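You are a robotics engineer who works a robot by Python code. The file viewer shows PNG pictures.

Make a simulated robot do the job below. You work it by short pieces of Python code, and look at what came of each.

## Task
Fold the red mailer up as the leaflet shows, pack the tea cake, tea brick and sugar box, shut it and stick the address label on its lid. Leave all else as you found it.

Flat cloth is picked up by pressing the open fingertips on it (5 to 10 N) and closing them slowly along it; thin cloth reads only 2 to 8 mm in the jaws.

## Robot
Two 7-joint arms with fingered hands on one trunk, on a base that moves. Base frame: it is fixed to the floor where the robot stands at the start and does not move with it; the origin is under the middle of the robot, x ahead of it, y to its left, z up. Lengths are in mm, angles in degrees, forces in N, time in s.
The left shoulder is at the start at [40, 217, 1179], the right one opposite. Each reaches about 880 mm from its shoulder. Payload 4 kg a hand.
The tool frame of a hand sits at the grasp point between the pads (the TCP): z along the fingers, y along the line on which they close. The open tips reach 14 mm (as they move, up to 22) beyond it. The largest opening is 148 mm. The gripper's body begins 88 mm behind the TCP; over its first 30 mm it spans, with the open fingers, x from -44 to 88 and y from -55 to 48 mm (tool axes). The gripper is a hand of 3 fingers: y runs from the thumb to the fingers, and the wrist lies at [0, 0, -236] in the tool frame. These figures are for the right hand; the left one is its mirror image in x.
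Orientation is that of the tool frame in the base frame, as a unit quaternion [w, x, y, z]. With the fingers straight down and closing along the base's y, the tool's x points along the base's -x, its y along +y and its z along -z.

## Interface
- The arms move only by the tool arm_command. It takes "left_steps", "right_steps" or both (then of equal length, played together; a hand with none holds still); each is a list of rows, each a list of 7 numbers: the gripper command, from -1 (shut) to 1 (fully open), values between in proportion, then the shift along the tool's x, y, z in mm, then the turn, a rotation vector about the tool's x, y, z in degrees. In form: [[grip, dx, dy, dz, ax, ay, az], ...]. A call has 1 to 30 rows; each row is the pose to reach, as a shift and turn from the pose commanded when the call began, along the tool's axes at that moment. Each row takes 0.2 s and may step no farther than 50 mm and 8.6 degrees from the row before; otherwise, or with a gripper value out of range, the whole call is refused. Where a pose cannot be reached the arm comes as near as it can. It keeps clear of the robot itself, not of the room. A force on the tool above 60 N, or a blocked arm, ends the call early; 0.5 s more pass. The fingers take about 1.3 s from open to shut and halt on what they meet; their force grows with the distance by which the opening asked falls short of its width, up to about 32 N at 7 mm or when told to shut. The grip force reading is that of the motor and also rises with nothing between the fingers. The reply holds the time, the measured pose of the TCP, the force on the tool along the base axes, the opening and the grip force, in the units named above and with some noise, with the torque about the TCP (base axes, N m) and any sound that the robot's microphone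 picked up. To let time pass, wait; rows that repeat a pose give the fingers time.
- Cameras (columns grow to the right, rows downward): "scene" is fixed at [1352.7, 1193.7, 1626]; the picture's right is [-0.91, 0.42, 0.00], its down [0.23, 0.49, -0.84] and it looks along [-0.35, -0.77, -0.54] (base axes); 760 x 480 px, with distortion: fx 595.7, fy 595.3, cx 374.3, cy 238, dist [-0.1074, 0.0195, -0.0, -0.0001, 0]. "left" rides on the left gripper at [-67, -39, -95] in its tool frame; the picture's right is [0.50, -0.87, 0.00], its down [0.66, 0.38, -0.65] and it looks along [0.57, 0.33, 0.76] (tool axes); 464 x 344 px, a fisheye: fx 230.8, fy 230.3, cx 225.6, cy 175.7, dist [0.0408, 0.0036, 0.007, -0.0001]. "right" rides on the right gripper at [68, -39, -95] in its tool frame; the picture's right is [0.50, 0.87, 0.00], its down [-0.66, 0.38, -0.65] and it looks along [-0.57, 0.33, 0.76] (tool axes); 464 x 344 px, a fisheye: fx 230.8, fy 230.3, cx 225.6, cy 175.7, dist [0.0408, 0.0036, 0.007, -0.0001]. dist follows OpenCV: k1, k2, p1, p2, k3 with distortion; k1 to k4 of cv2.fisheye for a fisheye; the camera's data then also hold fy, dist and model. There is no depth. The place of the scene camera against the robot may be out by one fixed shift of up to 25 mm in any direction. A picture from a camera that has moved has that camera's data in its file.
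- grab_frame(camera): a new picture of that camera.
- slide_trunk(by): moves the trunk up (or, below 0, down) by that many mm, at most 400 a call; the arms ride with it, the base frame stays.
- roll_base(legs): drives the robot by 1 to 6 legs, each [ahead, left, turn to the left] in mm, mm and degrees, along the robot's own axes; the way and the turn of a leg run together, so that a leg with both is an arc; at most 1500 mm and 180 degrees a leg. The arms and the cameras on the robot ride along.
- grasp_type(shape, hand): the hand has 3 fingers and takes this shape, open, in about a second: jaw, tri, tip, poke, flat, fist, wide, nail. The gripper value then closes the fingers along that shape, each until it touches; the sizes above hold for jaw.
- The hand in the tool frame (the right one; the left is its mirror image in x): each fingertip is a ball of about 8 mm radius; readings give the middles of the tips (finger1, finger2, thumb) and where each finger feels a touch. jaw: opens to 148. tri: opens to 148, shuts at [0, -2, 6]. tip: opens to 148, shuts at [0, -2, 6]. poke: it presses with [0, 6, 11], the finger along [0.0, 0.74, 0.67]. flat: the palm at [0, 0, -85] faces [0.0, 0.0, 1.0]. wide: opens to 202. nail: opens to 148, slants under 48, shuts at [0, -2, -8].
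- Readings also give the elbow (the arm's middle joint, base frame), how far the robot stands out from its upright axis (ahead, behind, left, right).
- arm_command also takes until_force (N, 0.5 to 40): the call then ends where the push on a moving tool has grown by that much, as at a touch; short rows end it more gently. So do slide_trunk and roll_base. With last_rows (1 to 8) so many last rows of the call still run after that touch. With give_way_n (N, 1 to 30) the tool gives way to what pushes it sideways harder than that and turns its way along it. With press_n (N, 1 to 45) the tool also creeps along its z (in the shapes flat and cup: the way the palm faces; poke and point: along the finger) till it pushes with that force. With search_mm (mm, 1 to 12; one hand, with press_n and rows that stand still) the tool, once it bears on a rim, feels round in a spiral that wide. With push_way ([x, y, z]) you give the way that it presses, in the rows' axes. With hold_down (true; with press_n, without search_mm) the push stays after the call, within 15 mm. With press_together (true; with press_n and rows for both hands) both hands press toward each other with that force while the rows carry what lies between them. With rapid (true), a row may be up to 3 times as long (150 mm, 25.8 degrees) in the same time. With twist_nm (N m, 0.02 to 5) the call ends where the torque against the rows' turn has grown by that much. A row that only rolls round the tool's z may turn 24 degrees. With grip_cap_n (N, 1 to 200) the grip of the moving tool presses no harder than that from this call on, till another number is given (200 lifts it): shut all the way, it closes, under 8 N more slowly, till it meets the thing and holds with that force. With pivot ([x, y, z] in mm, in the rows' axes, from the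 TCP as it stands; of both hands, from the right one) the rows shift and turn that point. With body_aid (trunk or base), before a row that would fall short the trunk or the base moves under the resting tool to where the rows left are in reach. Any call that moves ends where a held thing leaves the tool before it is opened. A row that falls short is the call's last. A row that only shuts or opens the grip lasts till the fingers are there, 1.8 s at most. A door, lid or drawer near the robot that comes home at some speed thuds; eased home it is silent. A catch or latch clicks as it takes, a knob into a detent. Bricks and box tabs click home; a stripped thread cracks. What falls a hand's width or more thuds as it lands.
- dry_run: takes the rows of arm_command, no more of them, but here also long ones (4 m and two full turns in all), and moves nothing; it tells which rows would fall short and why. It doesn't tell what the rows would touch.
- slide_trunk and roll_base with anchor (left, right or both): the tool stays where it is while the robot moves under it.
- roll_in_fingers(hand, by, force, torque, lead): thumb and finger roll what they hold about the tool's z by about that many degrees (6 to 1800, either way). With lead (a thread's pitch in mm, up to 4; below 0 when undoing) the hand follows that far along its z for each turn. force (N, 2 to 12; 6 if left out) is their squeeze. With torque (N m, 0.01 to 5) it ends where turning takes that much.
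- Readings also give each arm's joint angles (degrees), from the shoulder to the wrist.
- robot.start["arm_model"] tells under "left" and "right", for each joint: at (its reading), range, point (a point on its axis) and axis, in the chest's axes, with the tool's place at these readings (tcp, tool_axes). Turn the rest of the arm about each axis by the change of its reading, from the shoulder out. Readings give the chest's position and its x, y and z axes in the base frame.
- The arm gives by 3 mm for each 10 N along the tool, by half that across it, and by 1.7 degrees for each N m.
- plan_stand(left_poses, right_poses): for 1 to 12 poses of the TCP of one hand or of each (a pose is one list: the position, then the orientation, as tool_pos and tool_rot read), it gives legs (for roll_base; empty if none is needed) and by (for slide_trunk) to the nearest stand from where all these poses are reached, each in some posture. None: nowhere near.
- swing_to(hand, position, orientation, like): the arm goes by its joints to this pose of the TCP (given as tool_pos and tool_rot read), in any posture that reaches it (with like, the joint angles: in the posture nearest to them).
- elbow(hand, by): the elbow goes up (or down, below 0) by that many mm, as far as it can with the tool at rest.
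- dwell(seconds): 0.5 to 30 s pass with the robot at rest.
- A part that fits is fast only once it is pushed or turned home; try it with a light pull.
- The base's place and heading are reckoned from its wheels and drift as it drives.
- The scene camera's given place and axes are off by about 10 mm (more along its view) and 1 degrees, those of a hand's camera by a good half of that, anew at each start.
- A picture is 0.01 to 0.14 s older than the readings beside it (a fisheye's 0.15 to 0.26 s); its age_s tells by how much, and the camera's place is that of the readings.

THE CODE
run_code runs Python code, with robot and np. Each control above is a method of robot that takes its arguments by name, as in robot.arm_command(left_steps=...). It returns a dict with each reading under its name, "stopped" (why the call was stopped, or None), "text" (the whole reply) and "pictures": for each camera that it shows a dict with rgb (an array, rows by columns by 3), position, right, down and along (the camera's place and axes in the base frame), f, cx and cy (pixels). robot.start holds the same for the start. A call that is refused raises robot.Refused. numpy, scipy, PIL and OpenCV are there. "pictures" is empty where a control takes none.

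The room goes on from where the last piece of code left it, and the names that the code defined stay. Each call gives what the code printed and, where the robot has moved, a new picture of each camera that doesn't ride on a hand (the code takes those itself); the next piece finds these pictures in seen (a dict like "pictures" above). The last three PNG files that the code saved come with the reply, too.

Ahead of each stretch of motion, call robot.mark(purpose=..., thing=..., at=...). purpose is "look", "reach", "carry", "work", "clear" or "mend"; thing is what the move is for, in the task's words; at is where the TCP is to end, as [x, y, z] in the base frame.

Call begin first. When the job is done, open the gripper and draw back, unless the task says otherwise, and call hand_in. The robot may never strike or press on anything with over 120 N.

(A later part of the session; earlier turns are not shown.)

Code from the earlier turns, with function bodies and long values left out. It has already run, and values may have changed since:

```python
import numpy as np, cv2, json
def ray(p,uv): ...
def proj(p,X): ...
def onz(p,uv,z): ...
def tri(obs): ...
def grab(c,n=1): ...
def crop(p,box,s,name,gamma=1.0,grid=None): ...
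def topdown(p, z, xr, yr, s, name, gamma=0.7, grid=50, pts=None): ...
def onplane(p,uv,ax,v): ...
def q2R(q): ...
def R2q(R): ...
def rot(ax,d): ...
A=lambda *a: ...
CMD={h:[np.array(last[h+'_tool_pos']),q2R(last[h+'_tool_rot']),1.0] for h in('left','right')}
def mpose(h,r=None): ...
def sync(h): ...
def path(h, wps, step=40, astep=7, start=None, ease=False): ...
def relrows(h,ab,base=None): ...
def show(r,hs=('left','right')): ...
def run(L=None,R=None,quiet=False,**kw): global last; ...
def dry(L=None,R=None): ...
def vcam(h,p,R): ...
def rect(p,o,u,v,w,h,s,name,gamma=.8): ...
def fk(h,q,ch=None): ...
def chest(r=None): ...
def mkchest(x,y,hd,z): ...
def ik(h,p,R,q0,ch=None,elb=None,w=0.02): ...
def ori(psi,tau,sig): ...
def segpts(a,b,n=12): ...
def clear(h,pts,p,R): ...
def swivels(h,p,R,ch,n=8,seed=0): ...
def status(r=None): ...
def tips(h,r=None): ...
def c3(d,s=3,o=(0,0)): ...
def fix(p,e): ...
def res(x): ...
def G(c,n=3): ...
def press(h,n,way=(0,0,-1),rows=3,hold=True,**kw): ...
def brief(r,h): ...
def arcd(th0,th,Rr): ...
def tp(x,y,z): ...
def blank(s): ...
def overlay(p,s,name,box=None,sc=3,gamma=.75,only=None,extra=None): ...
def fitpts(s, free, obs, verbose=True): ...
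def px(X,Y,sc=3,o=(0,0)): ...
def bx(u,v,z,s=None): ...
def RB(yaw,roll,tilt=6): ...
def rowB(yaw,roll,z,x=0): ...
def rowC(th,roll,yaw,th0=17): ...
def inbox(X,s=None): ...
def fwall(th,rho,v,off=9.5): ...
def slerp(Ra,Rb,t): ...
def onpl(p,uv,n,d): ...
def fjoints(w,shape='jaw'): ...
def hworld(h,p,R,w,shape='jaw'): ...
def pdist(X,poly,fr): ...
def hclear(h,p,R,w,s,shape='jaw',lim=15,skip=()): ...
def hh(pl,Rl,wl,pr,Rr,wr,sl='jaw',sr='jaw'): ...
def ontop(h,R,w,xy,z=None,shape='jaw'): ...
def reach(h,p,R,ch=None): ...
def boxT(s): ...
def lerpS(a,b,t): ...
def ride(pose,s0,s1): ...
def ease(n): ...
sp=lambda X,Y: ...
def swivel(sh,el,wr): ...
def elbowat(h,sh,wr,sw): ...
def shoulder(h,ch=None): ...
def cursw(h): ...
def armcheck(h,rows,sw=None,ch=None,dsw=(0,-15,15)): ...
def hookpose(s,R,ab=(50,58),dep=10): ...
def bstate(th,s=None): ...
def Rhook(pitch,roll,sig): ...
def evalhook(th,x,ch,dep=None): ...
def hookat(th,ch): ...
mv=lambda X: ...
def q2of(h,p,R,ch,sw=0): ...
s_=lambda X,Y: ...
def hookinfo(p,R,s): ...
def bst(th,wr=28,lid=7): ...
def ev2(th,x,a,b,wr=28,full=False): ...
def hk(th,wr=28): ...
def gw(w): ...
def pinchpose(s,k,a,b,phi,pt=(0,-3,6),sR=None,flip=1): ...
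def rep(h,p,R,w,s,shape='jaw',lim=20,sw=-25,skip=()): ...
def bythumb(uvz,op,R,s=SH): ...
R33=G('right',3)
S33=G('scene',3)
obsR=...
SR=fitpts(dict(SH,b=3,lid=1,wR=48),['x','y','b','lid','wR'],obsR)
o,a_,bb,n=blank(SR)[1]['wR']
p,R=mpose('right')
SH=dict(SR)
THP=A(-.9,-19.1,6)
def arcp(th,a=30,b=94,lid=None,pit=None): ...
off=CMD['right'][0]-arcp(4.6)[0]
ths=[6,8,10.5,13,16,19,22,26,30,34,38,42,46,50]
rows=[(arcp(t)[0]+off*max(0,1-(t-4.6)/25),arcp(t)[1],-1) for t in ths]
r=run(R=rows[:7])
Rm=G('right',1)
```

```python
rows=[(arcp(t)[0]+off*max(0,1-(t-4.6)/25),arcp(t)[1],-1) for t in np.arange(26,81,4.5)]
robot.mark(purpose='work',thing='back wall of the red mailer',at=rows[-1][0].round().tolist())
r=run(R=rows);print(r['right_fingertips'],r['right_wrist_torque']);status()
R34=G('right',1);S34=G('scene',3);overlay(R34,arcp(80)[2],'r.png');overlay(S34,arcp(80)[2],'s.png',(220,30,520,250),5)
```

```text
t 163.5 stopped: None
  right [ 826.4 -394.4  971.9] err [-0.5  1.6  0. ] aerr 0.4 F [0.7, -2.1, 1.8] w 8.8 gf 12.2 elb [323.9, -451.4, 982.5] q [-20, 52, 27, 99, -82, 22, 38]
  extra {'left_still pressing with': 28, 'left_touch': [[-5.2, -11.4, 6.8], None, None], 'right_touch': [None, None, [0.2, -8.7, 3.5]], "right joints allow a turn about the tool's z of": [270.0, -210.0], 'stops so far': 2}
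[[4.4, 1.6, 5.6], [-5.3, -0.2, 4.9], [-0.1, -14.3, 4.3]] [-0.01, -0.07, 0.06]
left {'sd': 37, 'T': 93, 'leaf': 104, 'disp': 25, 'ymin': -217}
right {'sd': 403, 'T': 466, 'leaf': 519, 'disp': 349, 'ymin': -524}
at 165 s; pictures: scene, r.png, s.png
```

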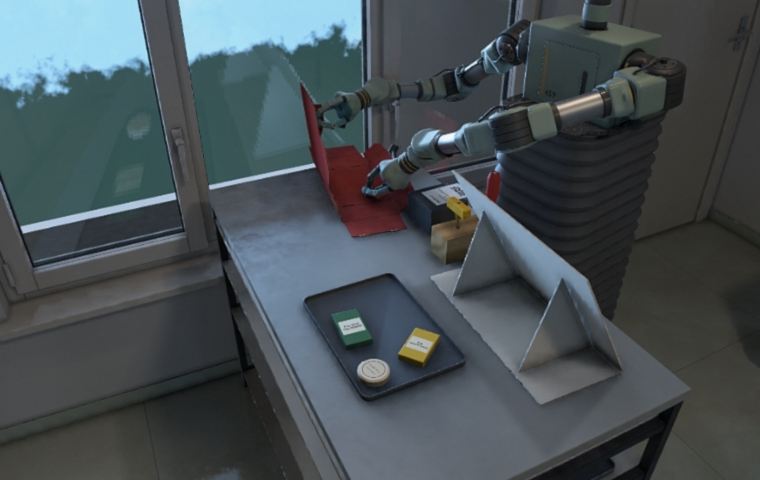

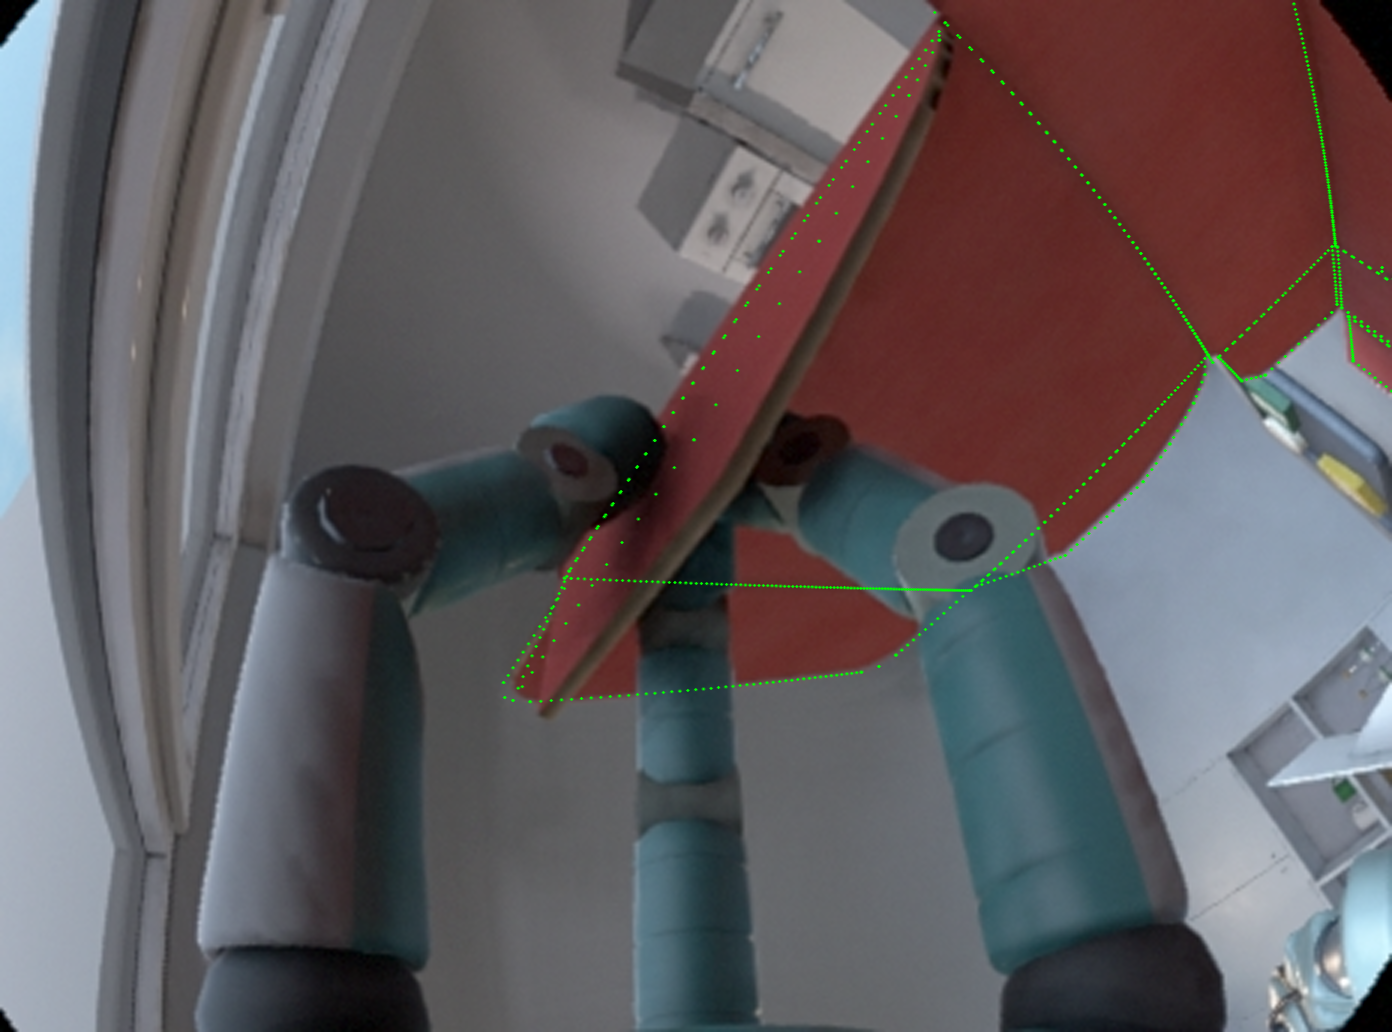

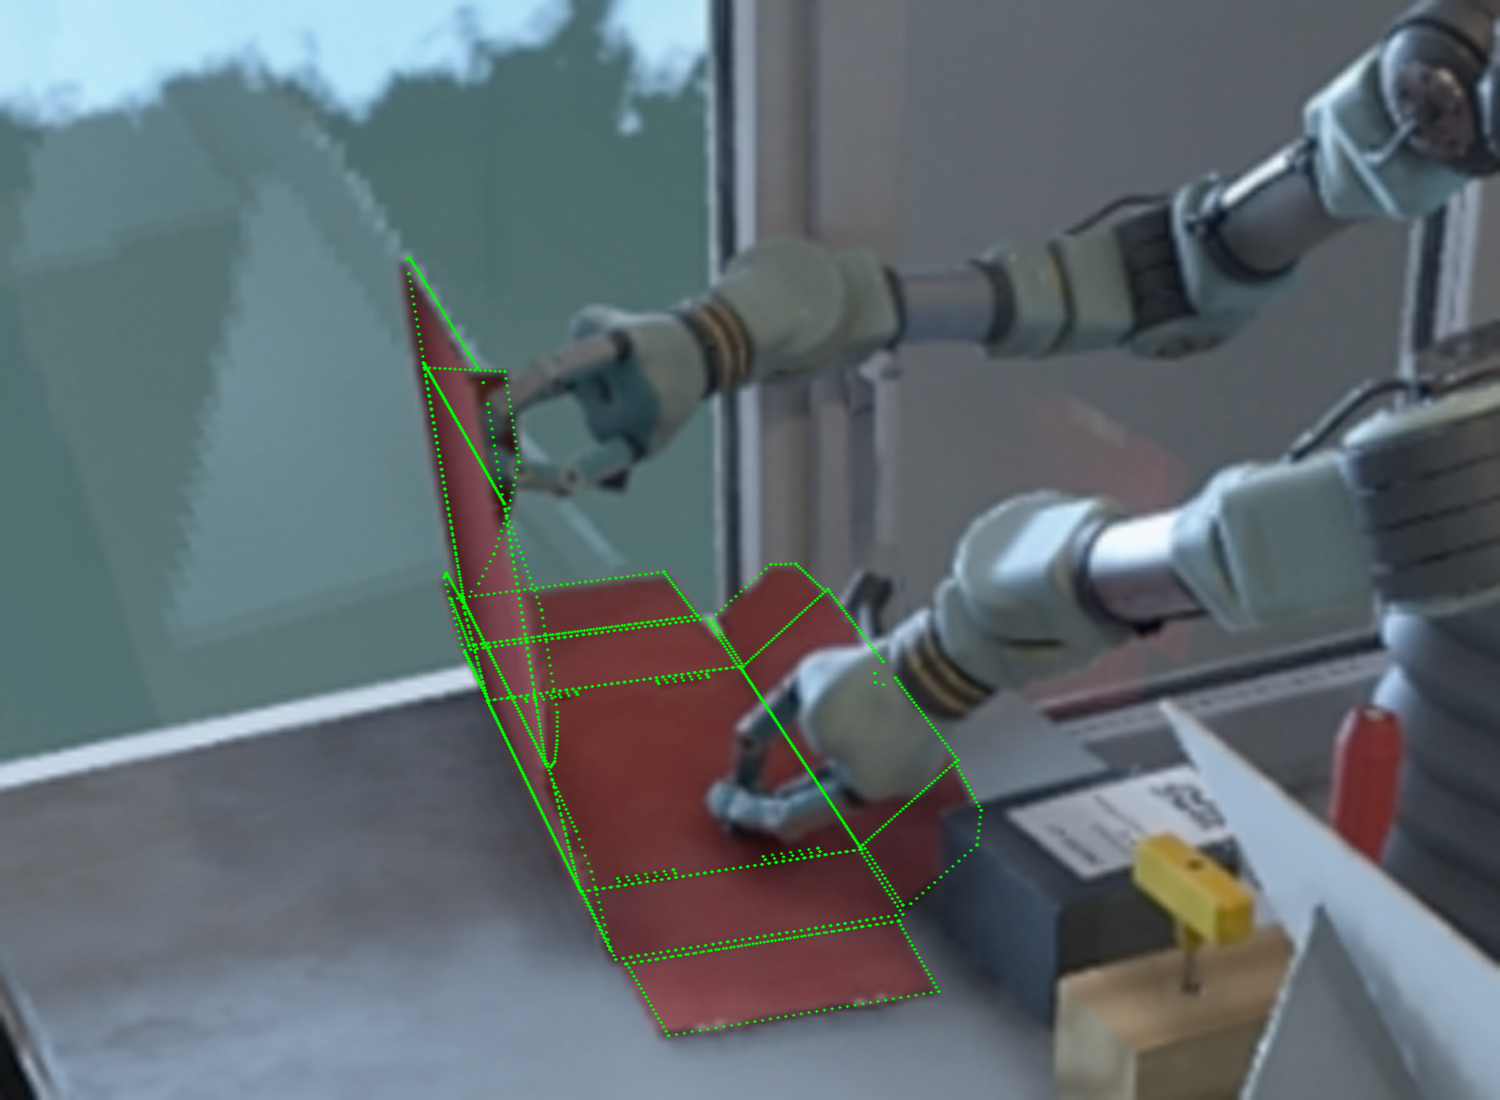

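```python
def arc2(th):
    lid=np.interp(th,[80,100,134],[4.4,2,1]);pit=np.interp(th,[70,90,110,134],[81,86,87,82])
    p_,R_,s=arcp(th,lid=lid,pit=pit);return p_,R_,s
pl,Rl=mpose('left')
for th in(120,128,134,138):
    p_,R_,s=arc2(th);rep('right',p_,R_,8,s,lim=25,skip=('wR',));print('   L',hclear('left',pl,Rl,0,s,'jaw',30,skip=('floor','f','sL','efL')),hh(pl,Rl,0,p_,R_,8))
rows=[(arc2(t)[0],arc2(t)[1],-1) for t in list(np.arange(84,125,4))+[127.5,130.5,133,134.5]]
robot.mark(purpose='work',thing='back wall of the red mailer',at=rows[-1][0].round().tolist())
r=run(R=rows);print(r['right_fingertips'],r['right_wrist_torque']);status()
for i in range(2):
    last=robot.dwell(seconds=1);print(last.get('right_mean force'),last['right_wrist_torque'],last.get('left_mean force'))
R35=G('right',1);S35=G('scene',3);overlay(R35,arc2(134.5)[2],'r.png');overlay(S35,arc2(134.5)[2],'s.png',(220,30,520,250),5)
```

```text
[ 723. -382.  934.] wr [ 493. -429.  963.] el [ 215. -416.  954.] reach 403 ymin -480 tab 89 {'lid': (15, 'tip1')}
   L {} (147, 'cam', 'f1.0')
[ 706. -379.  918.] wr [ 476. -416.  955.] el [ 197. -402.  947.] reach 391 ymin -472 tab 74 {'lid': (14, 'tip1')}
   L {'wL': (29, 'palm')} (138, 'cam', 'f1.0')
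[ 695. -378.  904.] wr [ 464. -405.  946.] el [ 185. -391.  942.] reach 385 ymin -469 tab 61 {'f': (21, 'f0.0'), 'efR': (21, 'f0.0'), 'lid': (14, 'tip1'), 't': (24, 'f1.0')}
   L {'lid': (16, 'f1.0'), 'wL': (11, 'palm')} (133, 'cam', 'f1.0')
[ 688. -377.  895.] wr [ 457. -398.  936.] el [ 178. -382.  938.] reach 384 ymin -466 tab 51 {'f': (9, 'f0.0'), 'efR': (9, 'f0.0'), 'lid': (13, 'f1.1'), 't': (20, 'f1.0')}
   L {'lid': (5, 'f1.0'), 'wL': (-1, 'palm'), 't': (21, 'cam')} (130, 'cam', 'f1.0')
t 169.4 stopped: None
  right [ 692.6 -377.2  901.5] err [-1.2  0.3 -1.7] aerr 0.7 F [0.2, 0.1, 2.8] w 8.7 gf 12.2 elb [184.6, -391.2, 947.3] q [-40, 32, 36, 119, -116, 17, 45]
  extra {'left_still pressing with': 28, 'left_touch': [[-6.5, -11.1, 7.0], None, None], 'right_touch': [None, None, [1.6, -8.9, 3.7]], "right joints allow a turn about the tool's z of": [210.0, -270.0], 'stops so far': 2}
[[5.7, 1.8, 5.2], [-5.3, -0.2, 4.9], [-0.1, -14.3, 4.3]] [-0.05, -0.09, 0.03]
left {'sd': 36, 'T': 93, 'leaf': 105, 'disp': 25, 'ymin': -217}
right {'sd': 404, 'T': 457, 'leaf': 519, 'disp': 302, 'ymin': -472}
[-0.18, 0.97, 1.61] [-0.04, -0.03, 0.07] [-2.93, 5.11, 28.35]
[0.18, 0.1, 1.02] [-0.05, -0.08, 0.08] [-2.76, 4.97, 28.36]
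at 174 s; pictures: scene, r.png, s.png
```

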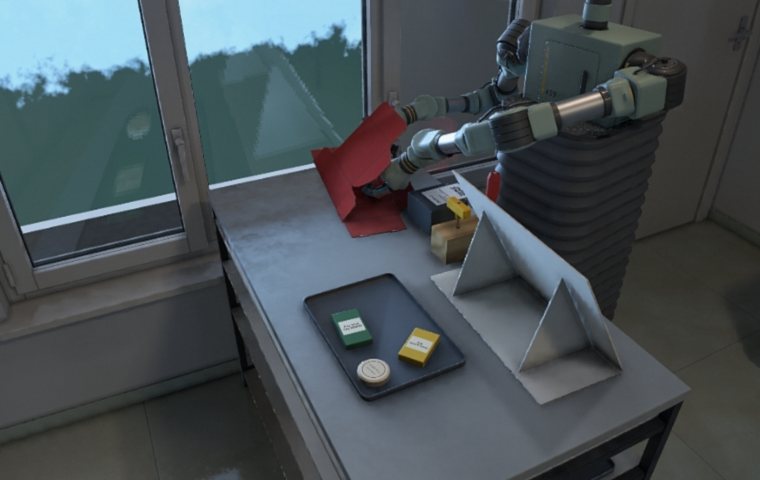

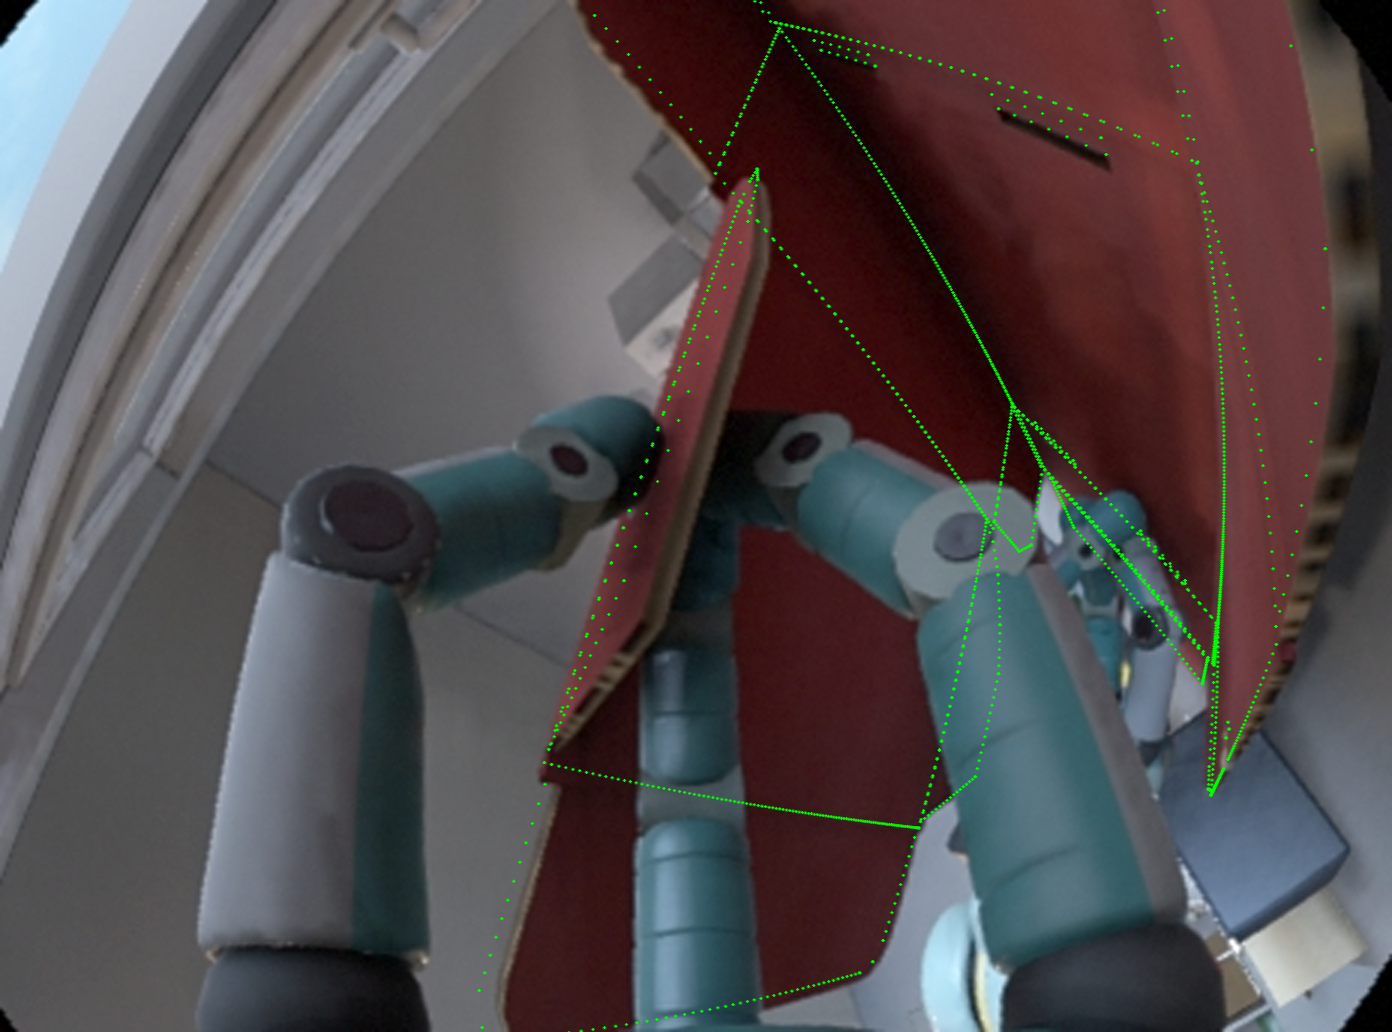

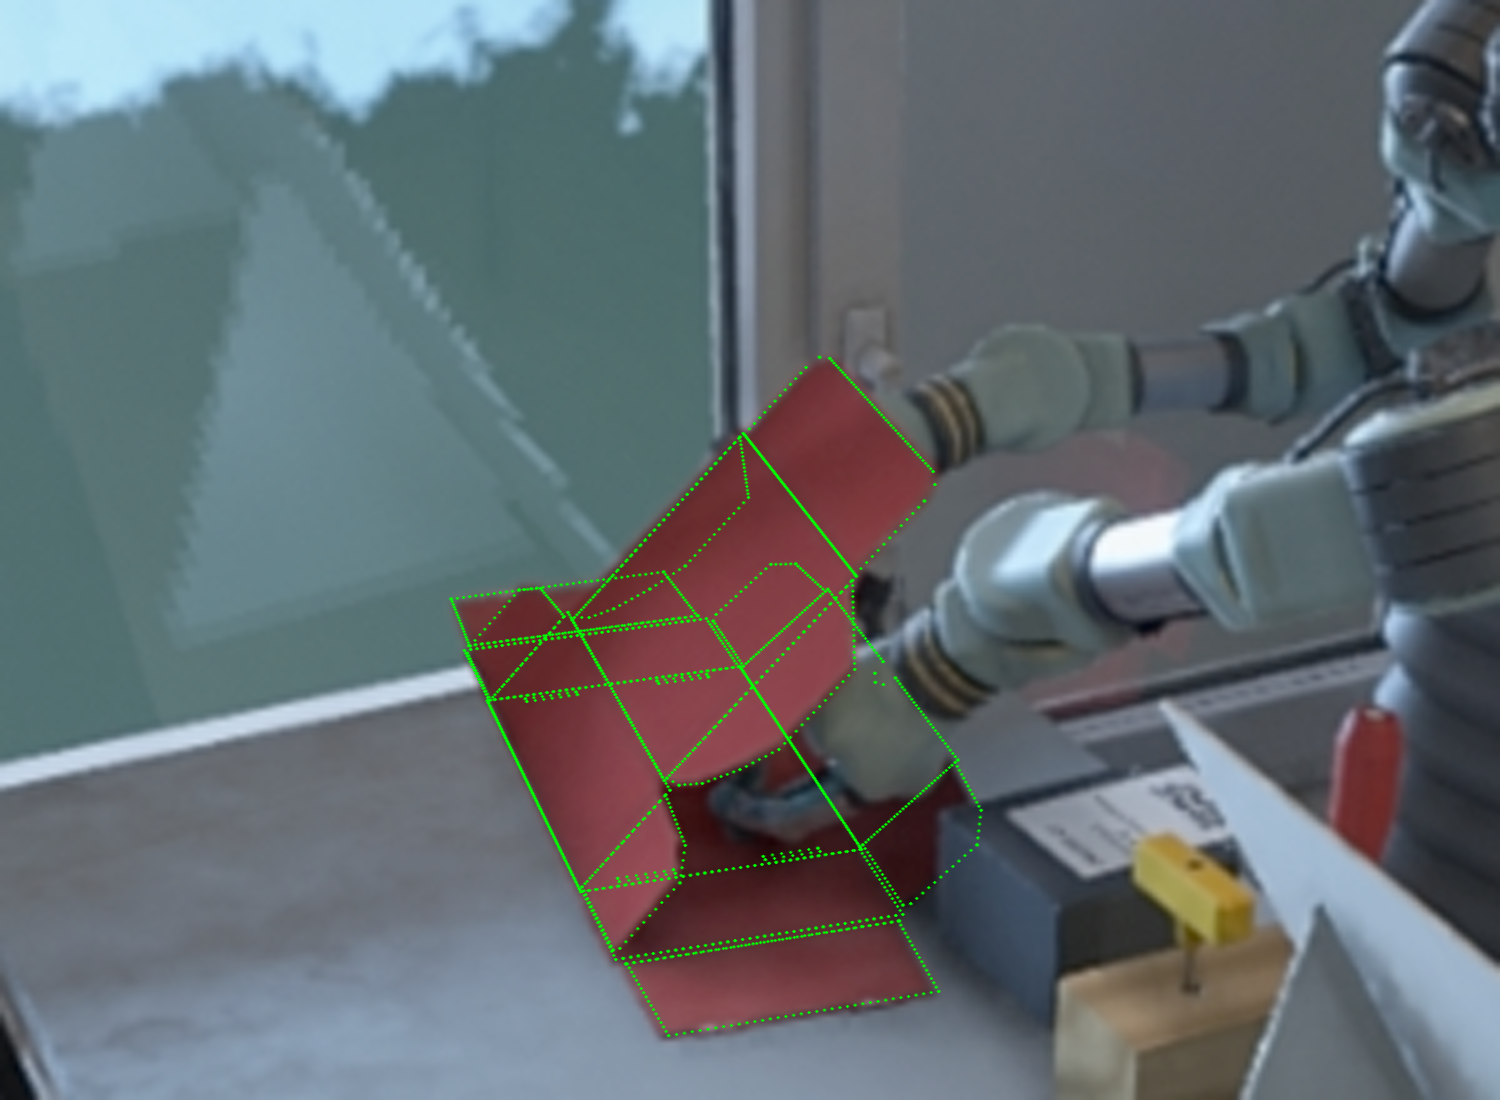

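```python
p1,R1,_=arc2(116)
robot.mark(purpose='clear',thing='back wall of the red mailer',at=(p1-R1[:,2]*30).round().tolist())
rows=[(arc2(t)[0],arc2(t)[1],-1) for t in (131,126,121,116)]+[(p1,R1,gw(20)),(p1-R1[:,2]*4,R1,gw(34)),(p1-R1[:,2]*16,R1,gw(44)),(p1-R1[:,2]*30,R1,gw(44)),(p1-R1[:,2]*30,R1,gw(44))]
r=run(R=rows);status()
import time;time.sleep(1.5)
R36=G('right',2);S36=G('scene',4);L36=G('left',2);sg=dict(SH,b=90,lid=0,wR=30)
overlay(R36,sg,'r.png');overlay(S36,sg,'s.png',(220,30,520,250),5);overlay(L36,sg,'l.png')
```

```text
t 177.2 stopped: None
  right [ 701.4 -389.8  940.1] err [-1.5 -0.1 -3.9] aerr 0.5 F [0.2, -0.9, -0.6] w 46.0 gf 0.2 elb [194.7, -414.2, 965.9] q [-41, 36, 41, 115, -82, 20, 21]
  extra {'left_still pressing with': 28, 'left_touch': [[-5.2, -10.9, 8.2], None, None], 'right_touch': [None, None, [0.7, -24.6, 3.2]], "right joints allow a turn about the tool's z of": [290.0, -190.0], 'stops so far': 2}
left {'sd': 36, 'T': 92, 'leaf': 104, 'disp': 25, 'ymin': -217}
right {'sd': 404, 'T': 467, 'leaf': 519, 'disp': 329, 'ymin': -497}
at 183 s; pictures: scene, r.png, s.png, l.png
```

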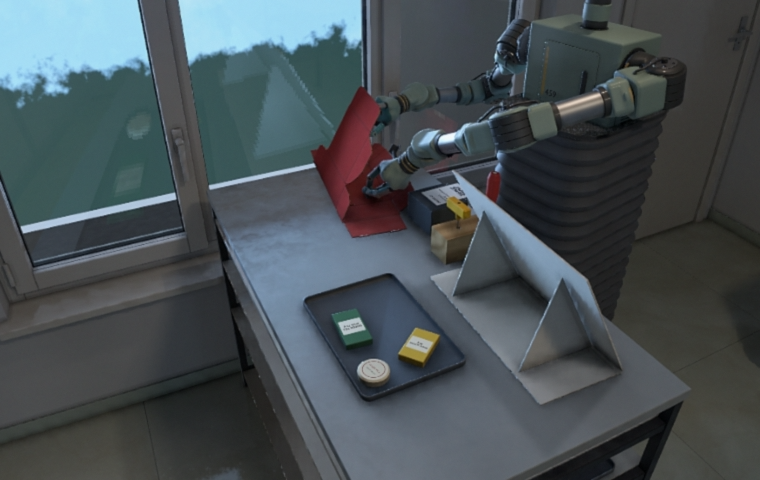

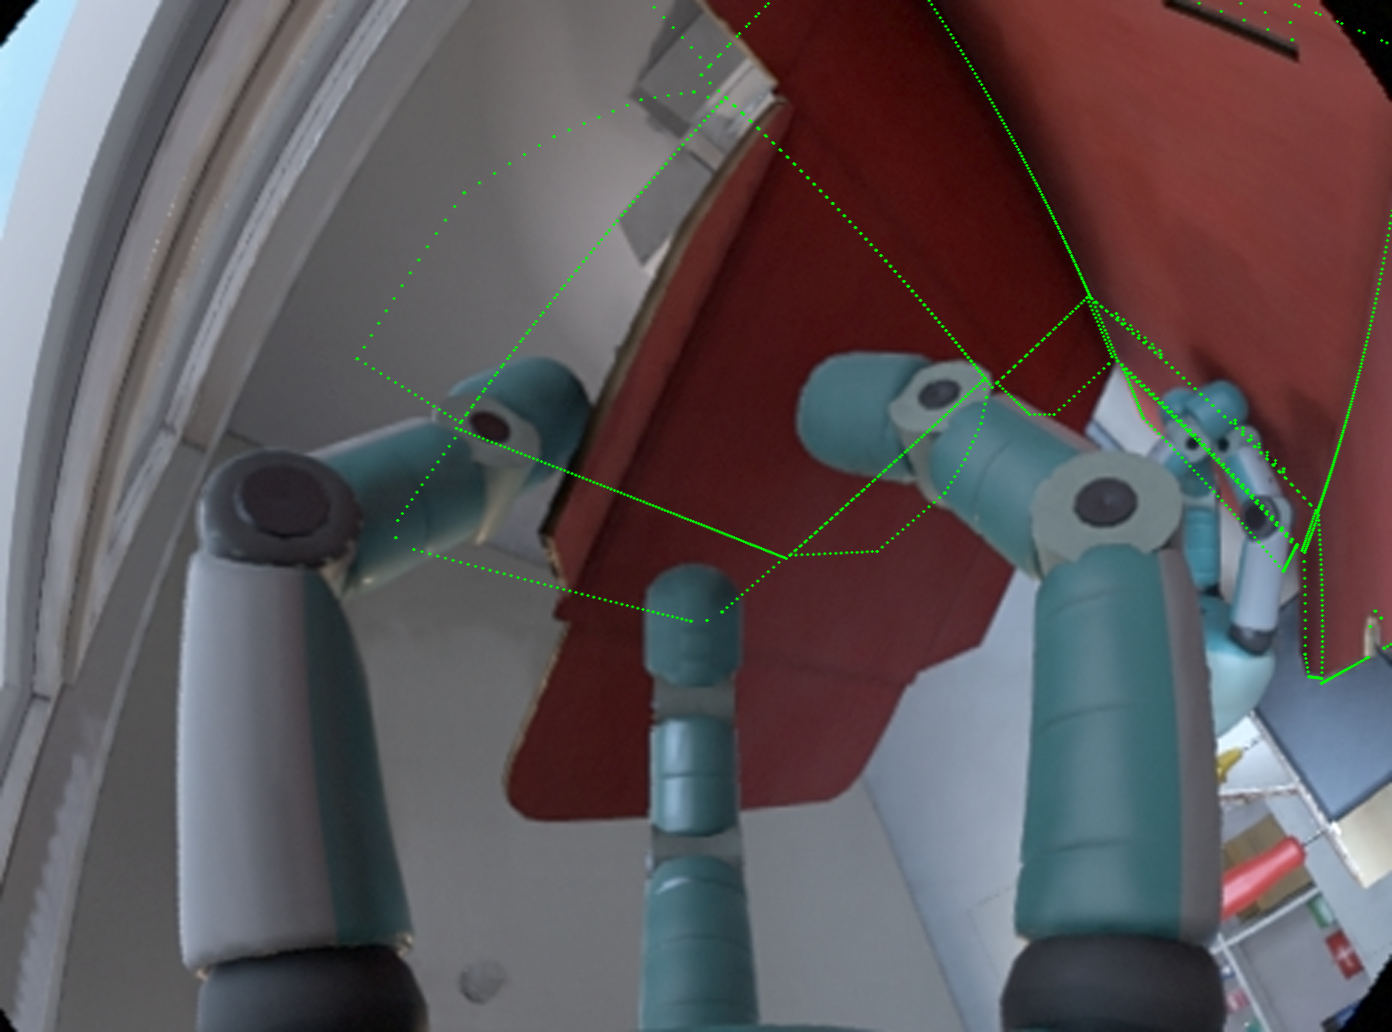

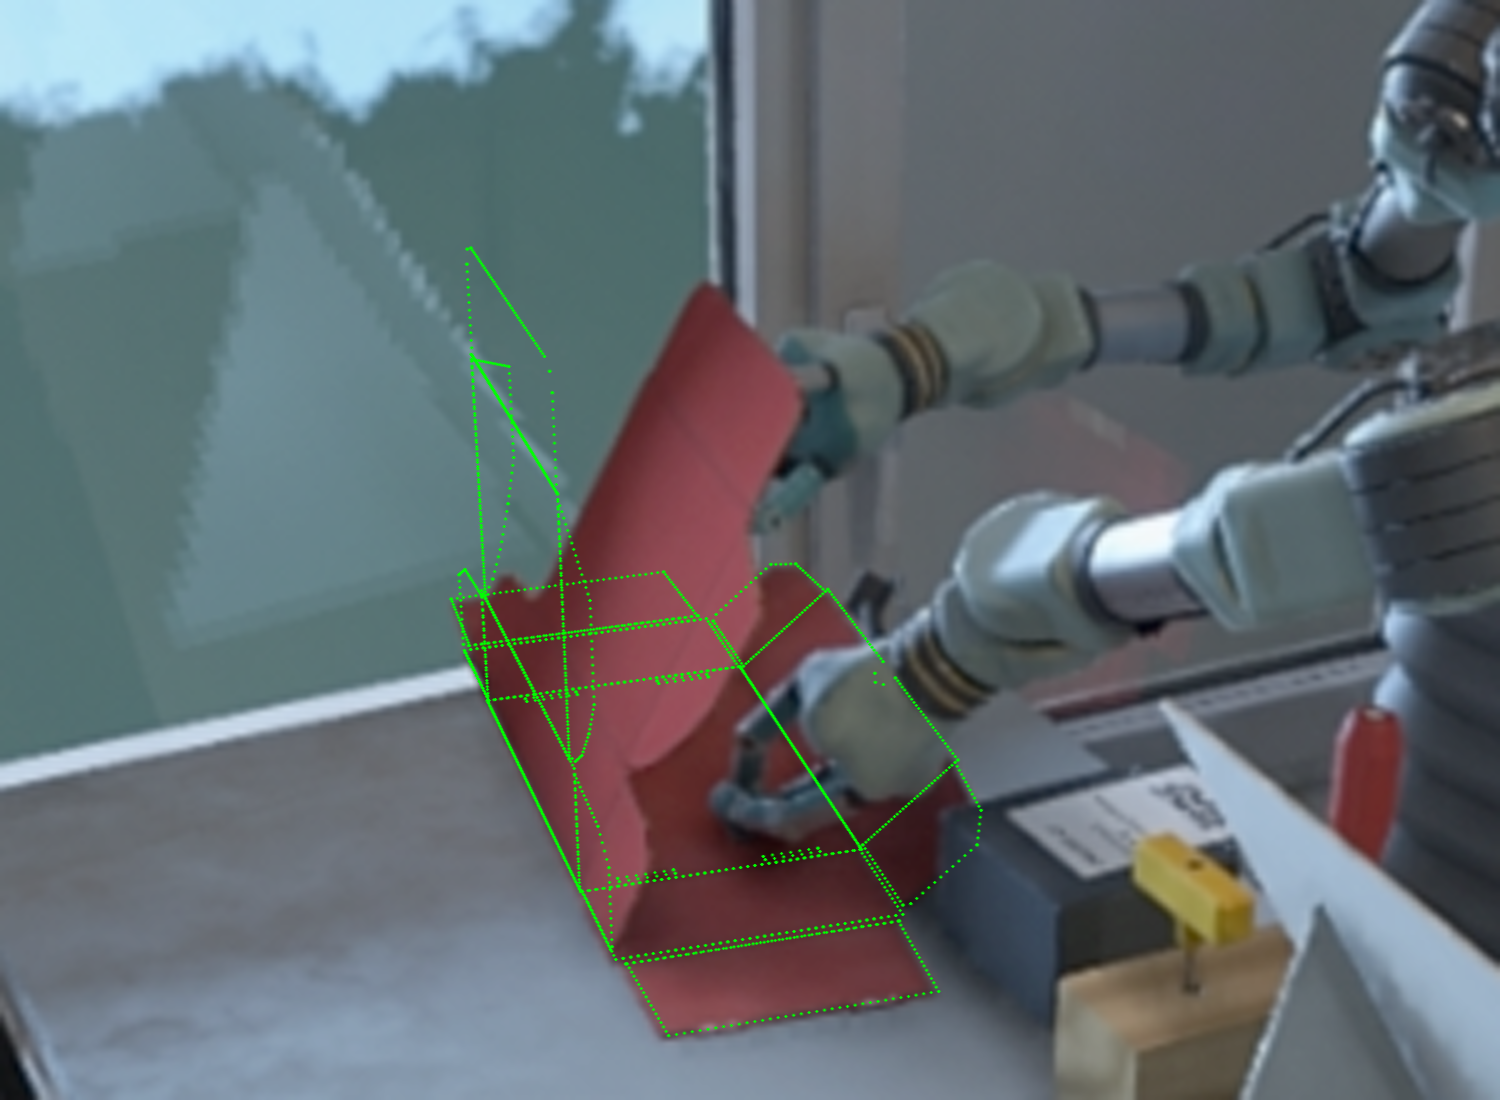

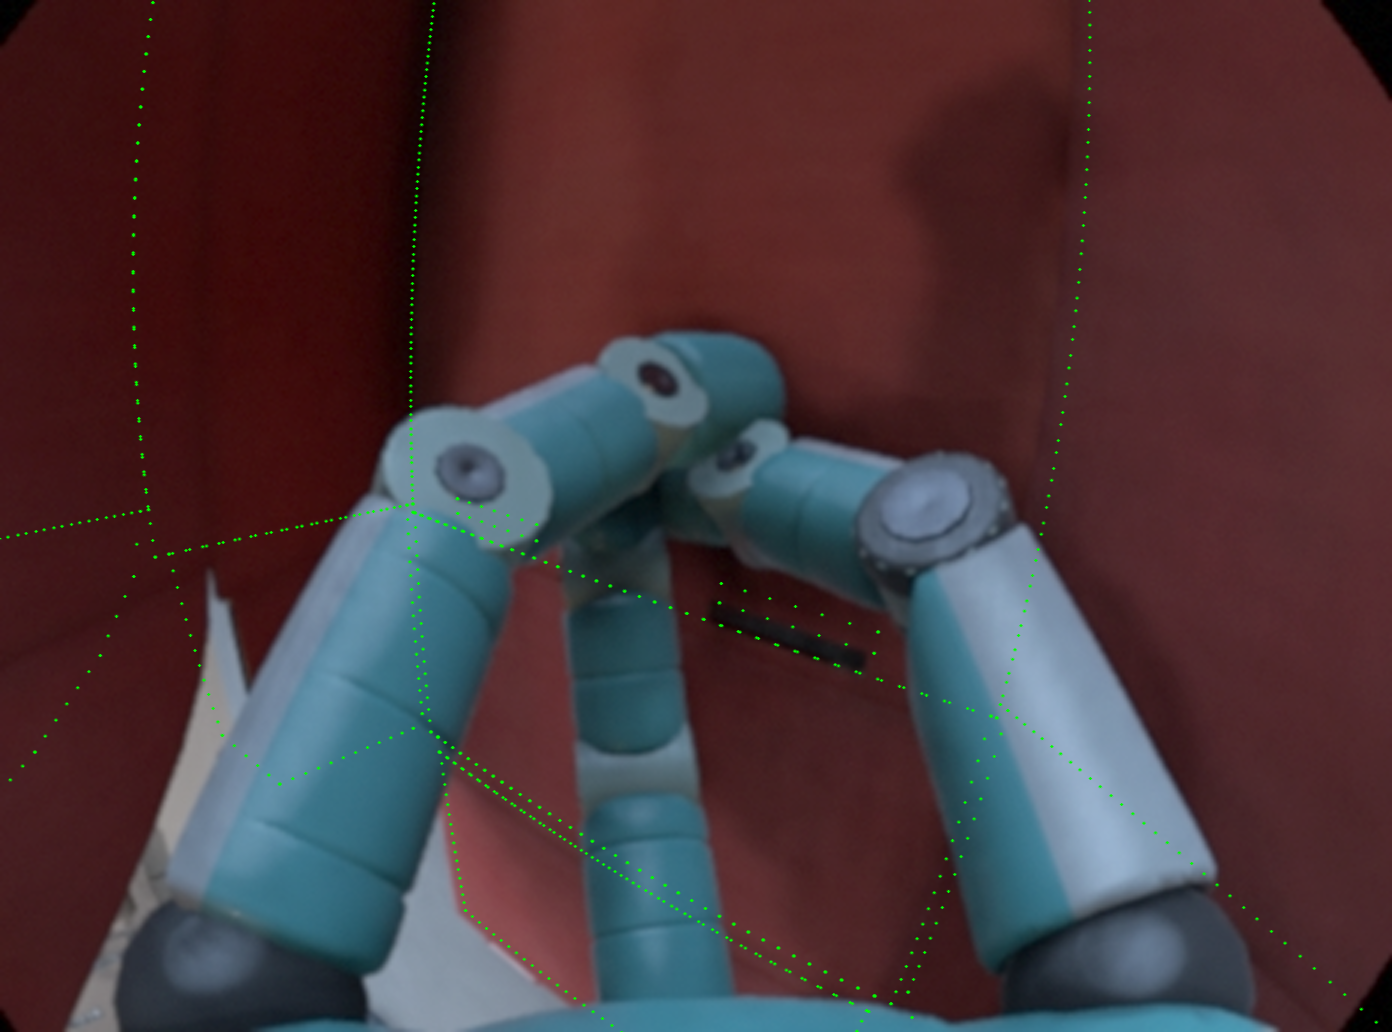

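```python
p2=CMD['right'][0]+rot('z',SH['yaw'])@A(-28,-16,0)
robot.mark(purpose='clear',thing='back wall of the red mailer',at=p2.round().tolist())
r=run(R=path('right',[(p2,R1,gw(44),3)]));status()
time.sleep(2)
R36=G('right',2);S36=G('scene',4);sg=dict(SH,b=100,lid=0,wR=30)
overlay(R36,sg,'r.png');overlay(S36,sg,'s.png',(220,30,520,250),5)
```

```text
t 184.5 stopped: None
  right [ 673.3 -402.5  940.8] err [ 0.3 -0.7 -3.2] aerr 0.5 F [-1.0, -0.9, -0.8] w 44.1 gf 0.1 elb [174.8, -397.1, 963.6] q [-43, 32, 46, 115, -78, 27, 12]
  extra {'left_still pressing with': 28, 'left_touch': [[-5.6, -11.4, 6.8], None, None], "right joints allow a turn about the tool's z of": [280.0, -180.0], 'stops so far': 2}
left {'sd': 36, 'T': 93, 'leaf': 105, 'disp': 25, 'ymin': -217}
right {'sd': 404, 'T': 467, 'leaf': 520, 'disp': 342, 'ymin': -509}
at 189 s; pictures: scene, r.png, s.png
```

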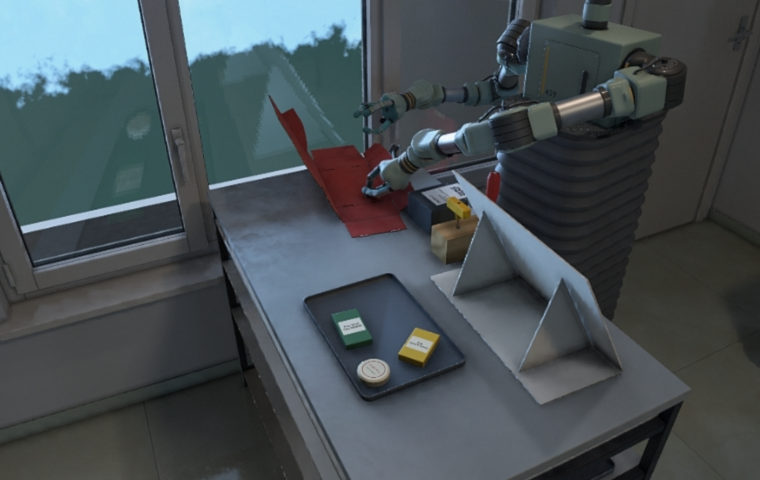

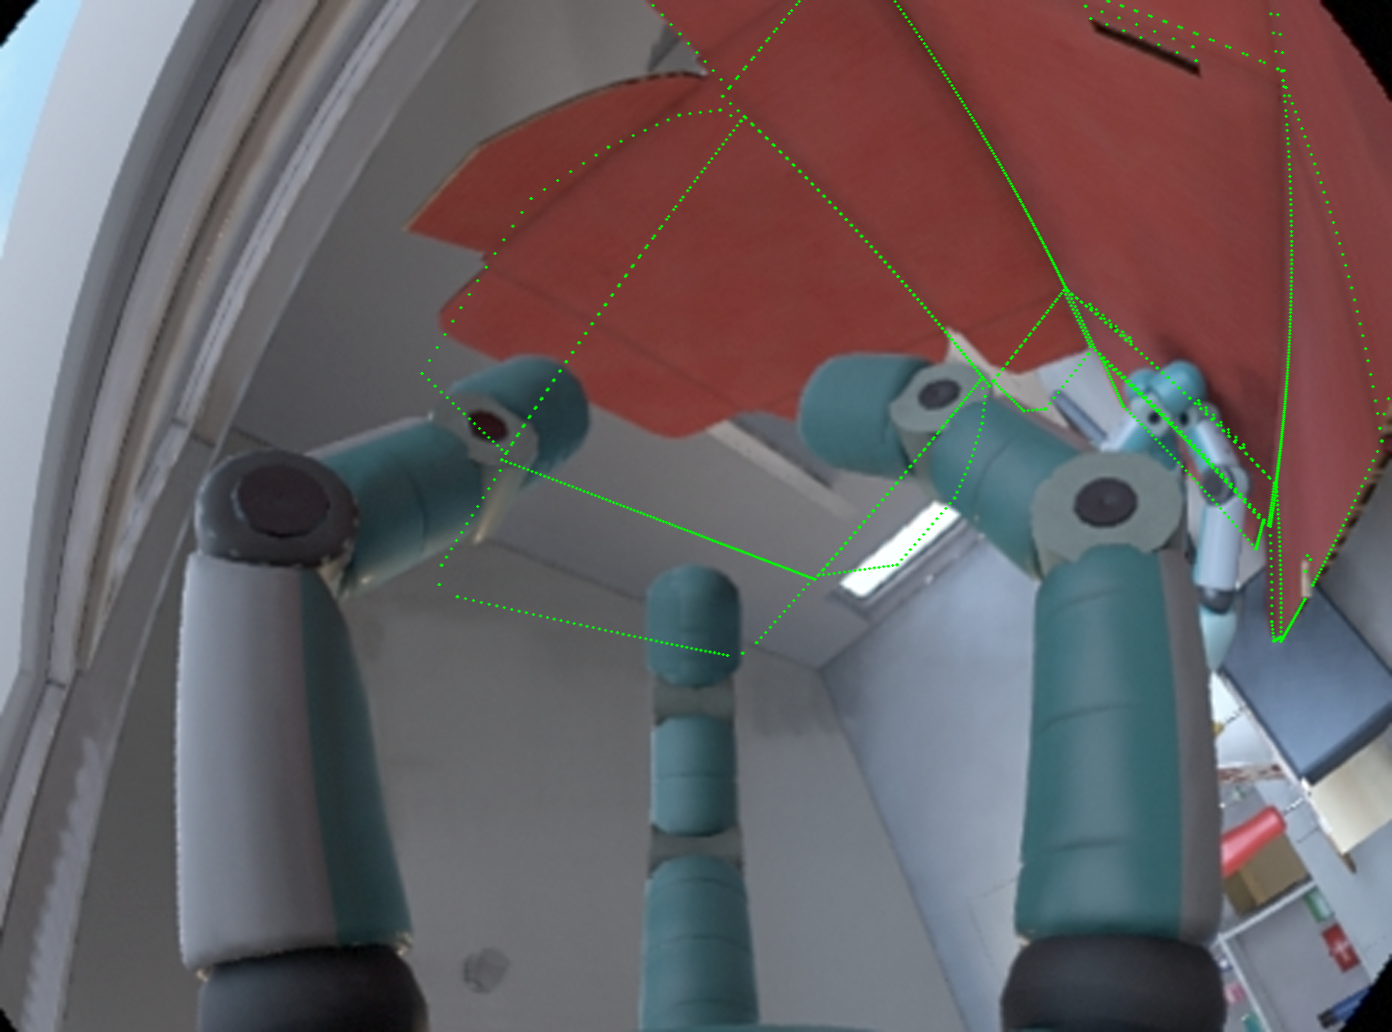

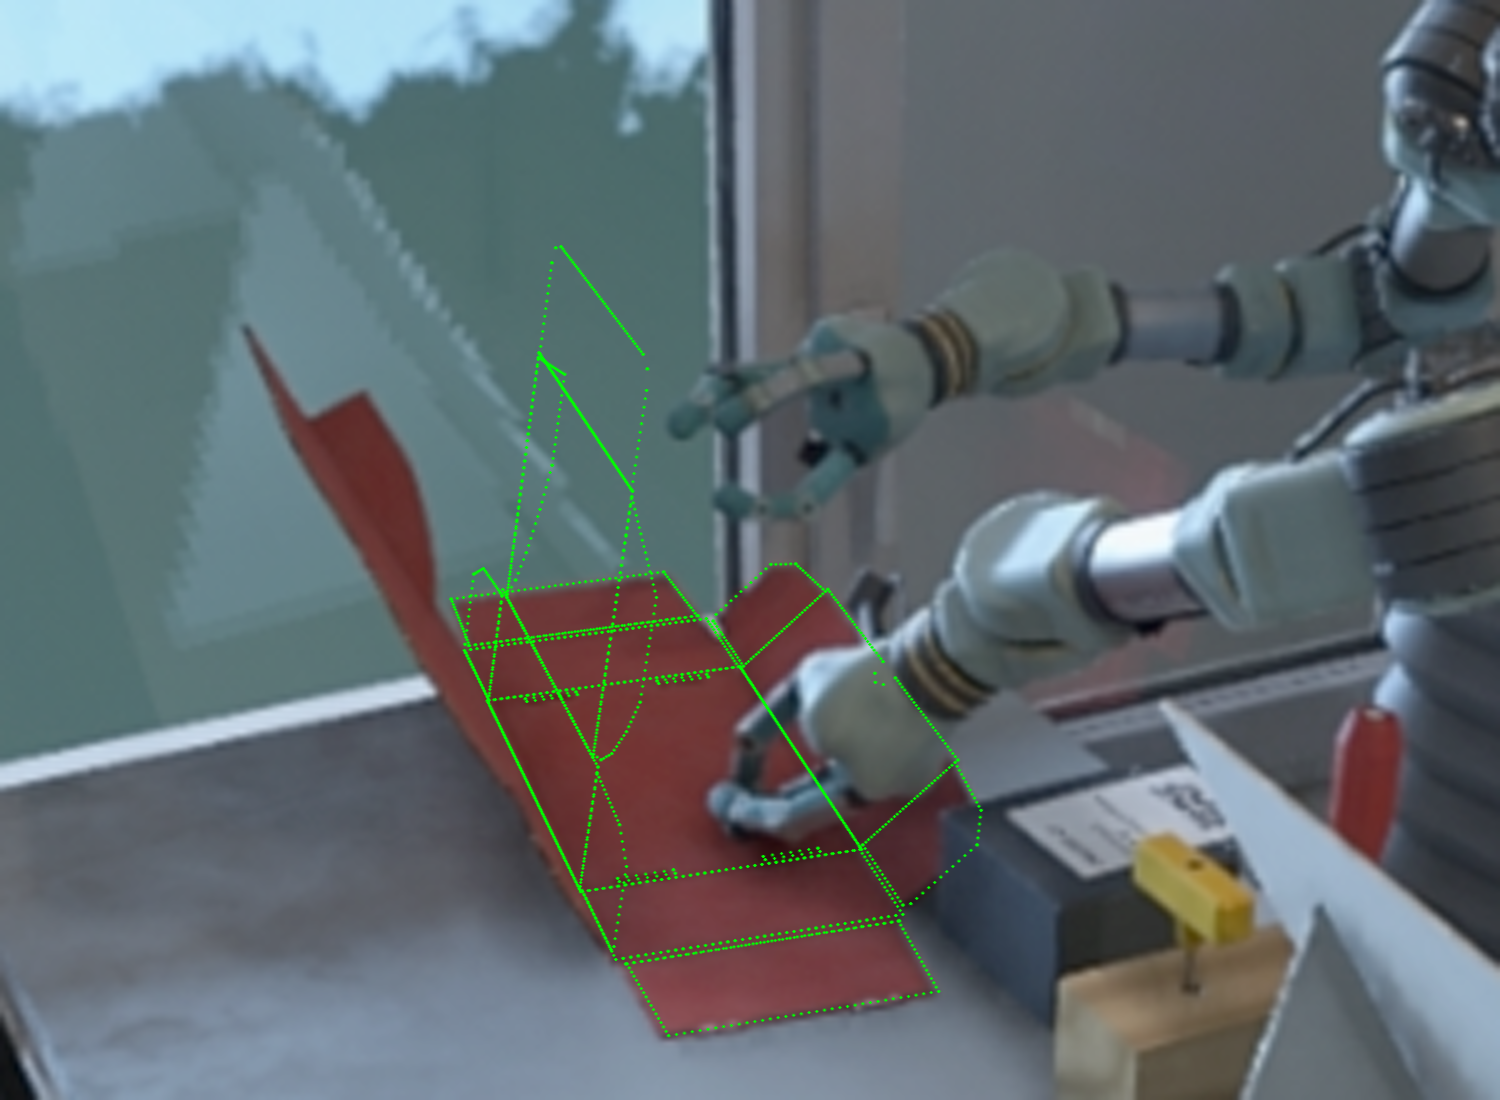

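```python
R37=G('right',3);S37=G('scene',4);L37=G('left',3)
obsR=[(R37,'wR',5,px(406,229)),(R37,'wR',4,px(477,148)),(R37,'lid',1,px(484,257)),(R37,'lid',0,px(708,75)),(R37,'lid',2,px(722,421)),(R37,'lid',3,px(947,330)),(R37,'floor',2,px(1066,290)),(R37,'slotRb',(42,116.5),px(1146,47))]
for i,o_ in enumerate(obsR[-1:]): print(proj(R37,blank(SH)[0]['slotRb'].mean(0))*3,proj(R37,blank(SH)[0]['slotRf'].mean(0))*3)
obsR[-1]=(R37,'slotRf',(-42,116.5),px(1146,47))
SR=fitpts(dict(SH,b=60,lid=0,wR=30),['x','y','yaw','b','lid','wR'],obsR)
overlay(R37,SR,'r.png');overlay(S37,SR,'s.png',(220,30,520,250),5);overlay(L37,SR,'l.png')
```

```text
[[922.1 -37.6]] [[1137.3   29.5]]
{'x': 771.6, 'y': -266.1, 'yaw': -8.4, 'b': 67.0, 'lid': -4.2, 'wR': 32.6} res [-0.4 -0.   1.4 -0.1 -0.3  0.9  0.9  1.6  7.6 -3.9 -0.6 -0.5 -0.3 -0.3  0.4 -1.9]
at 195 s; pictures: r.png, s.png, l.png
```

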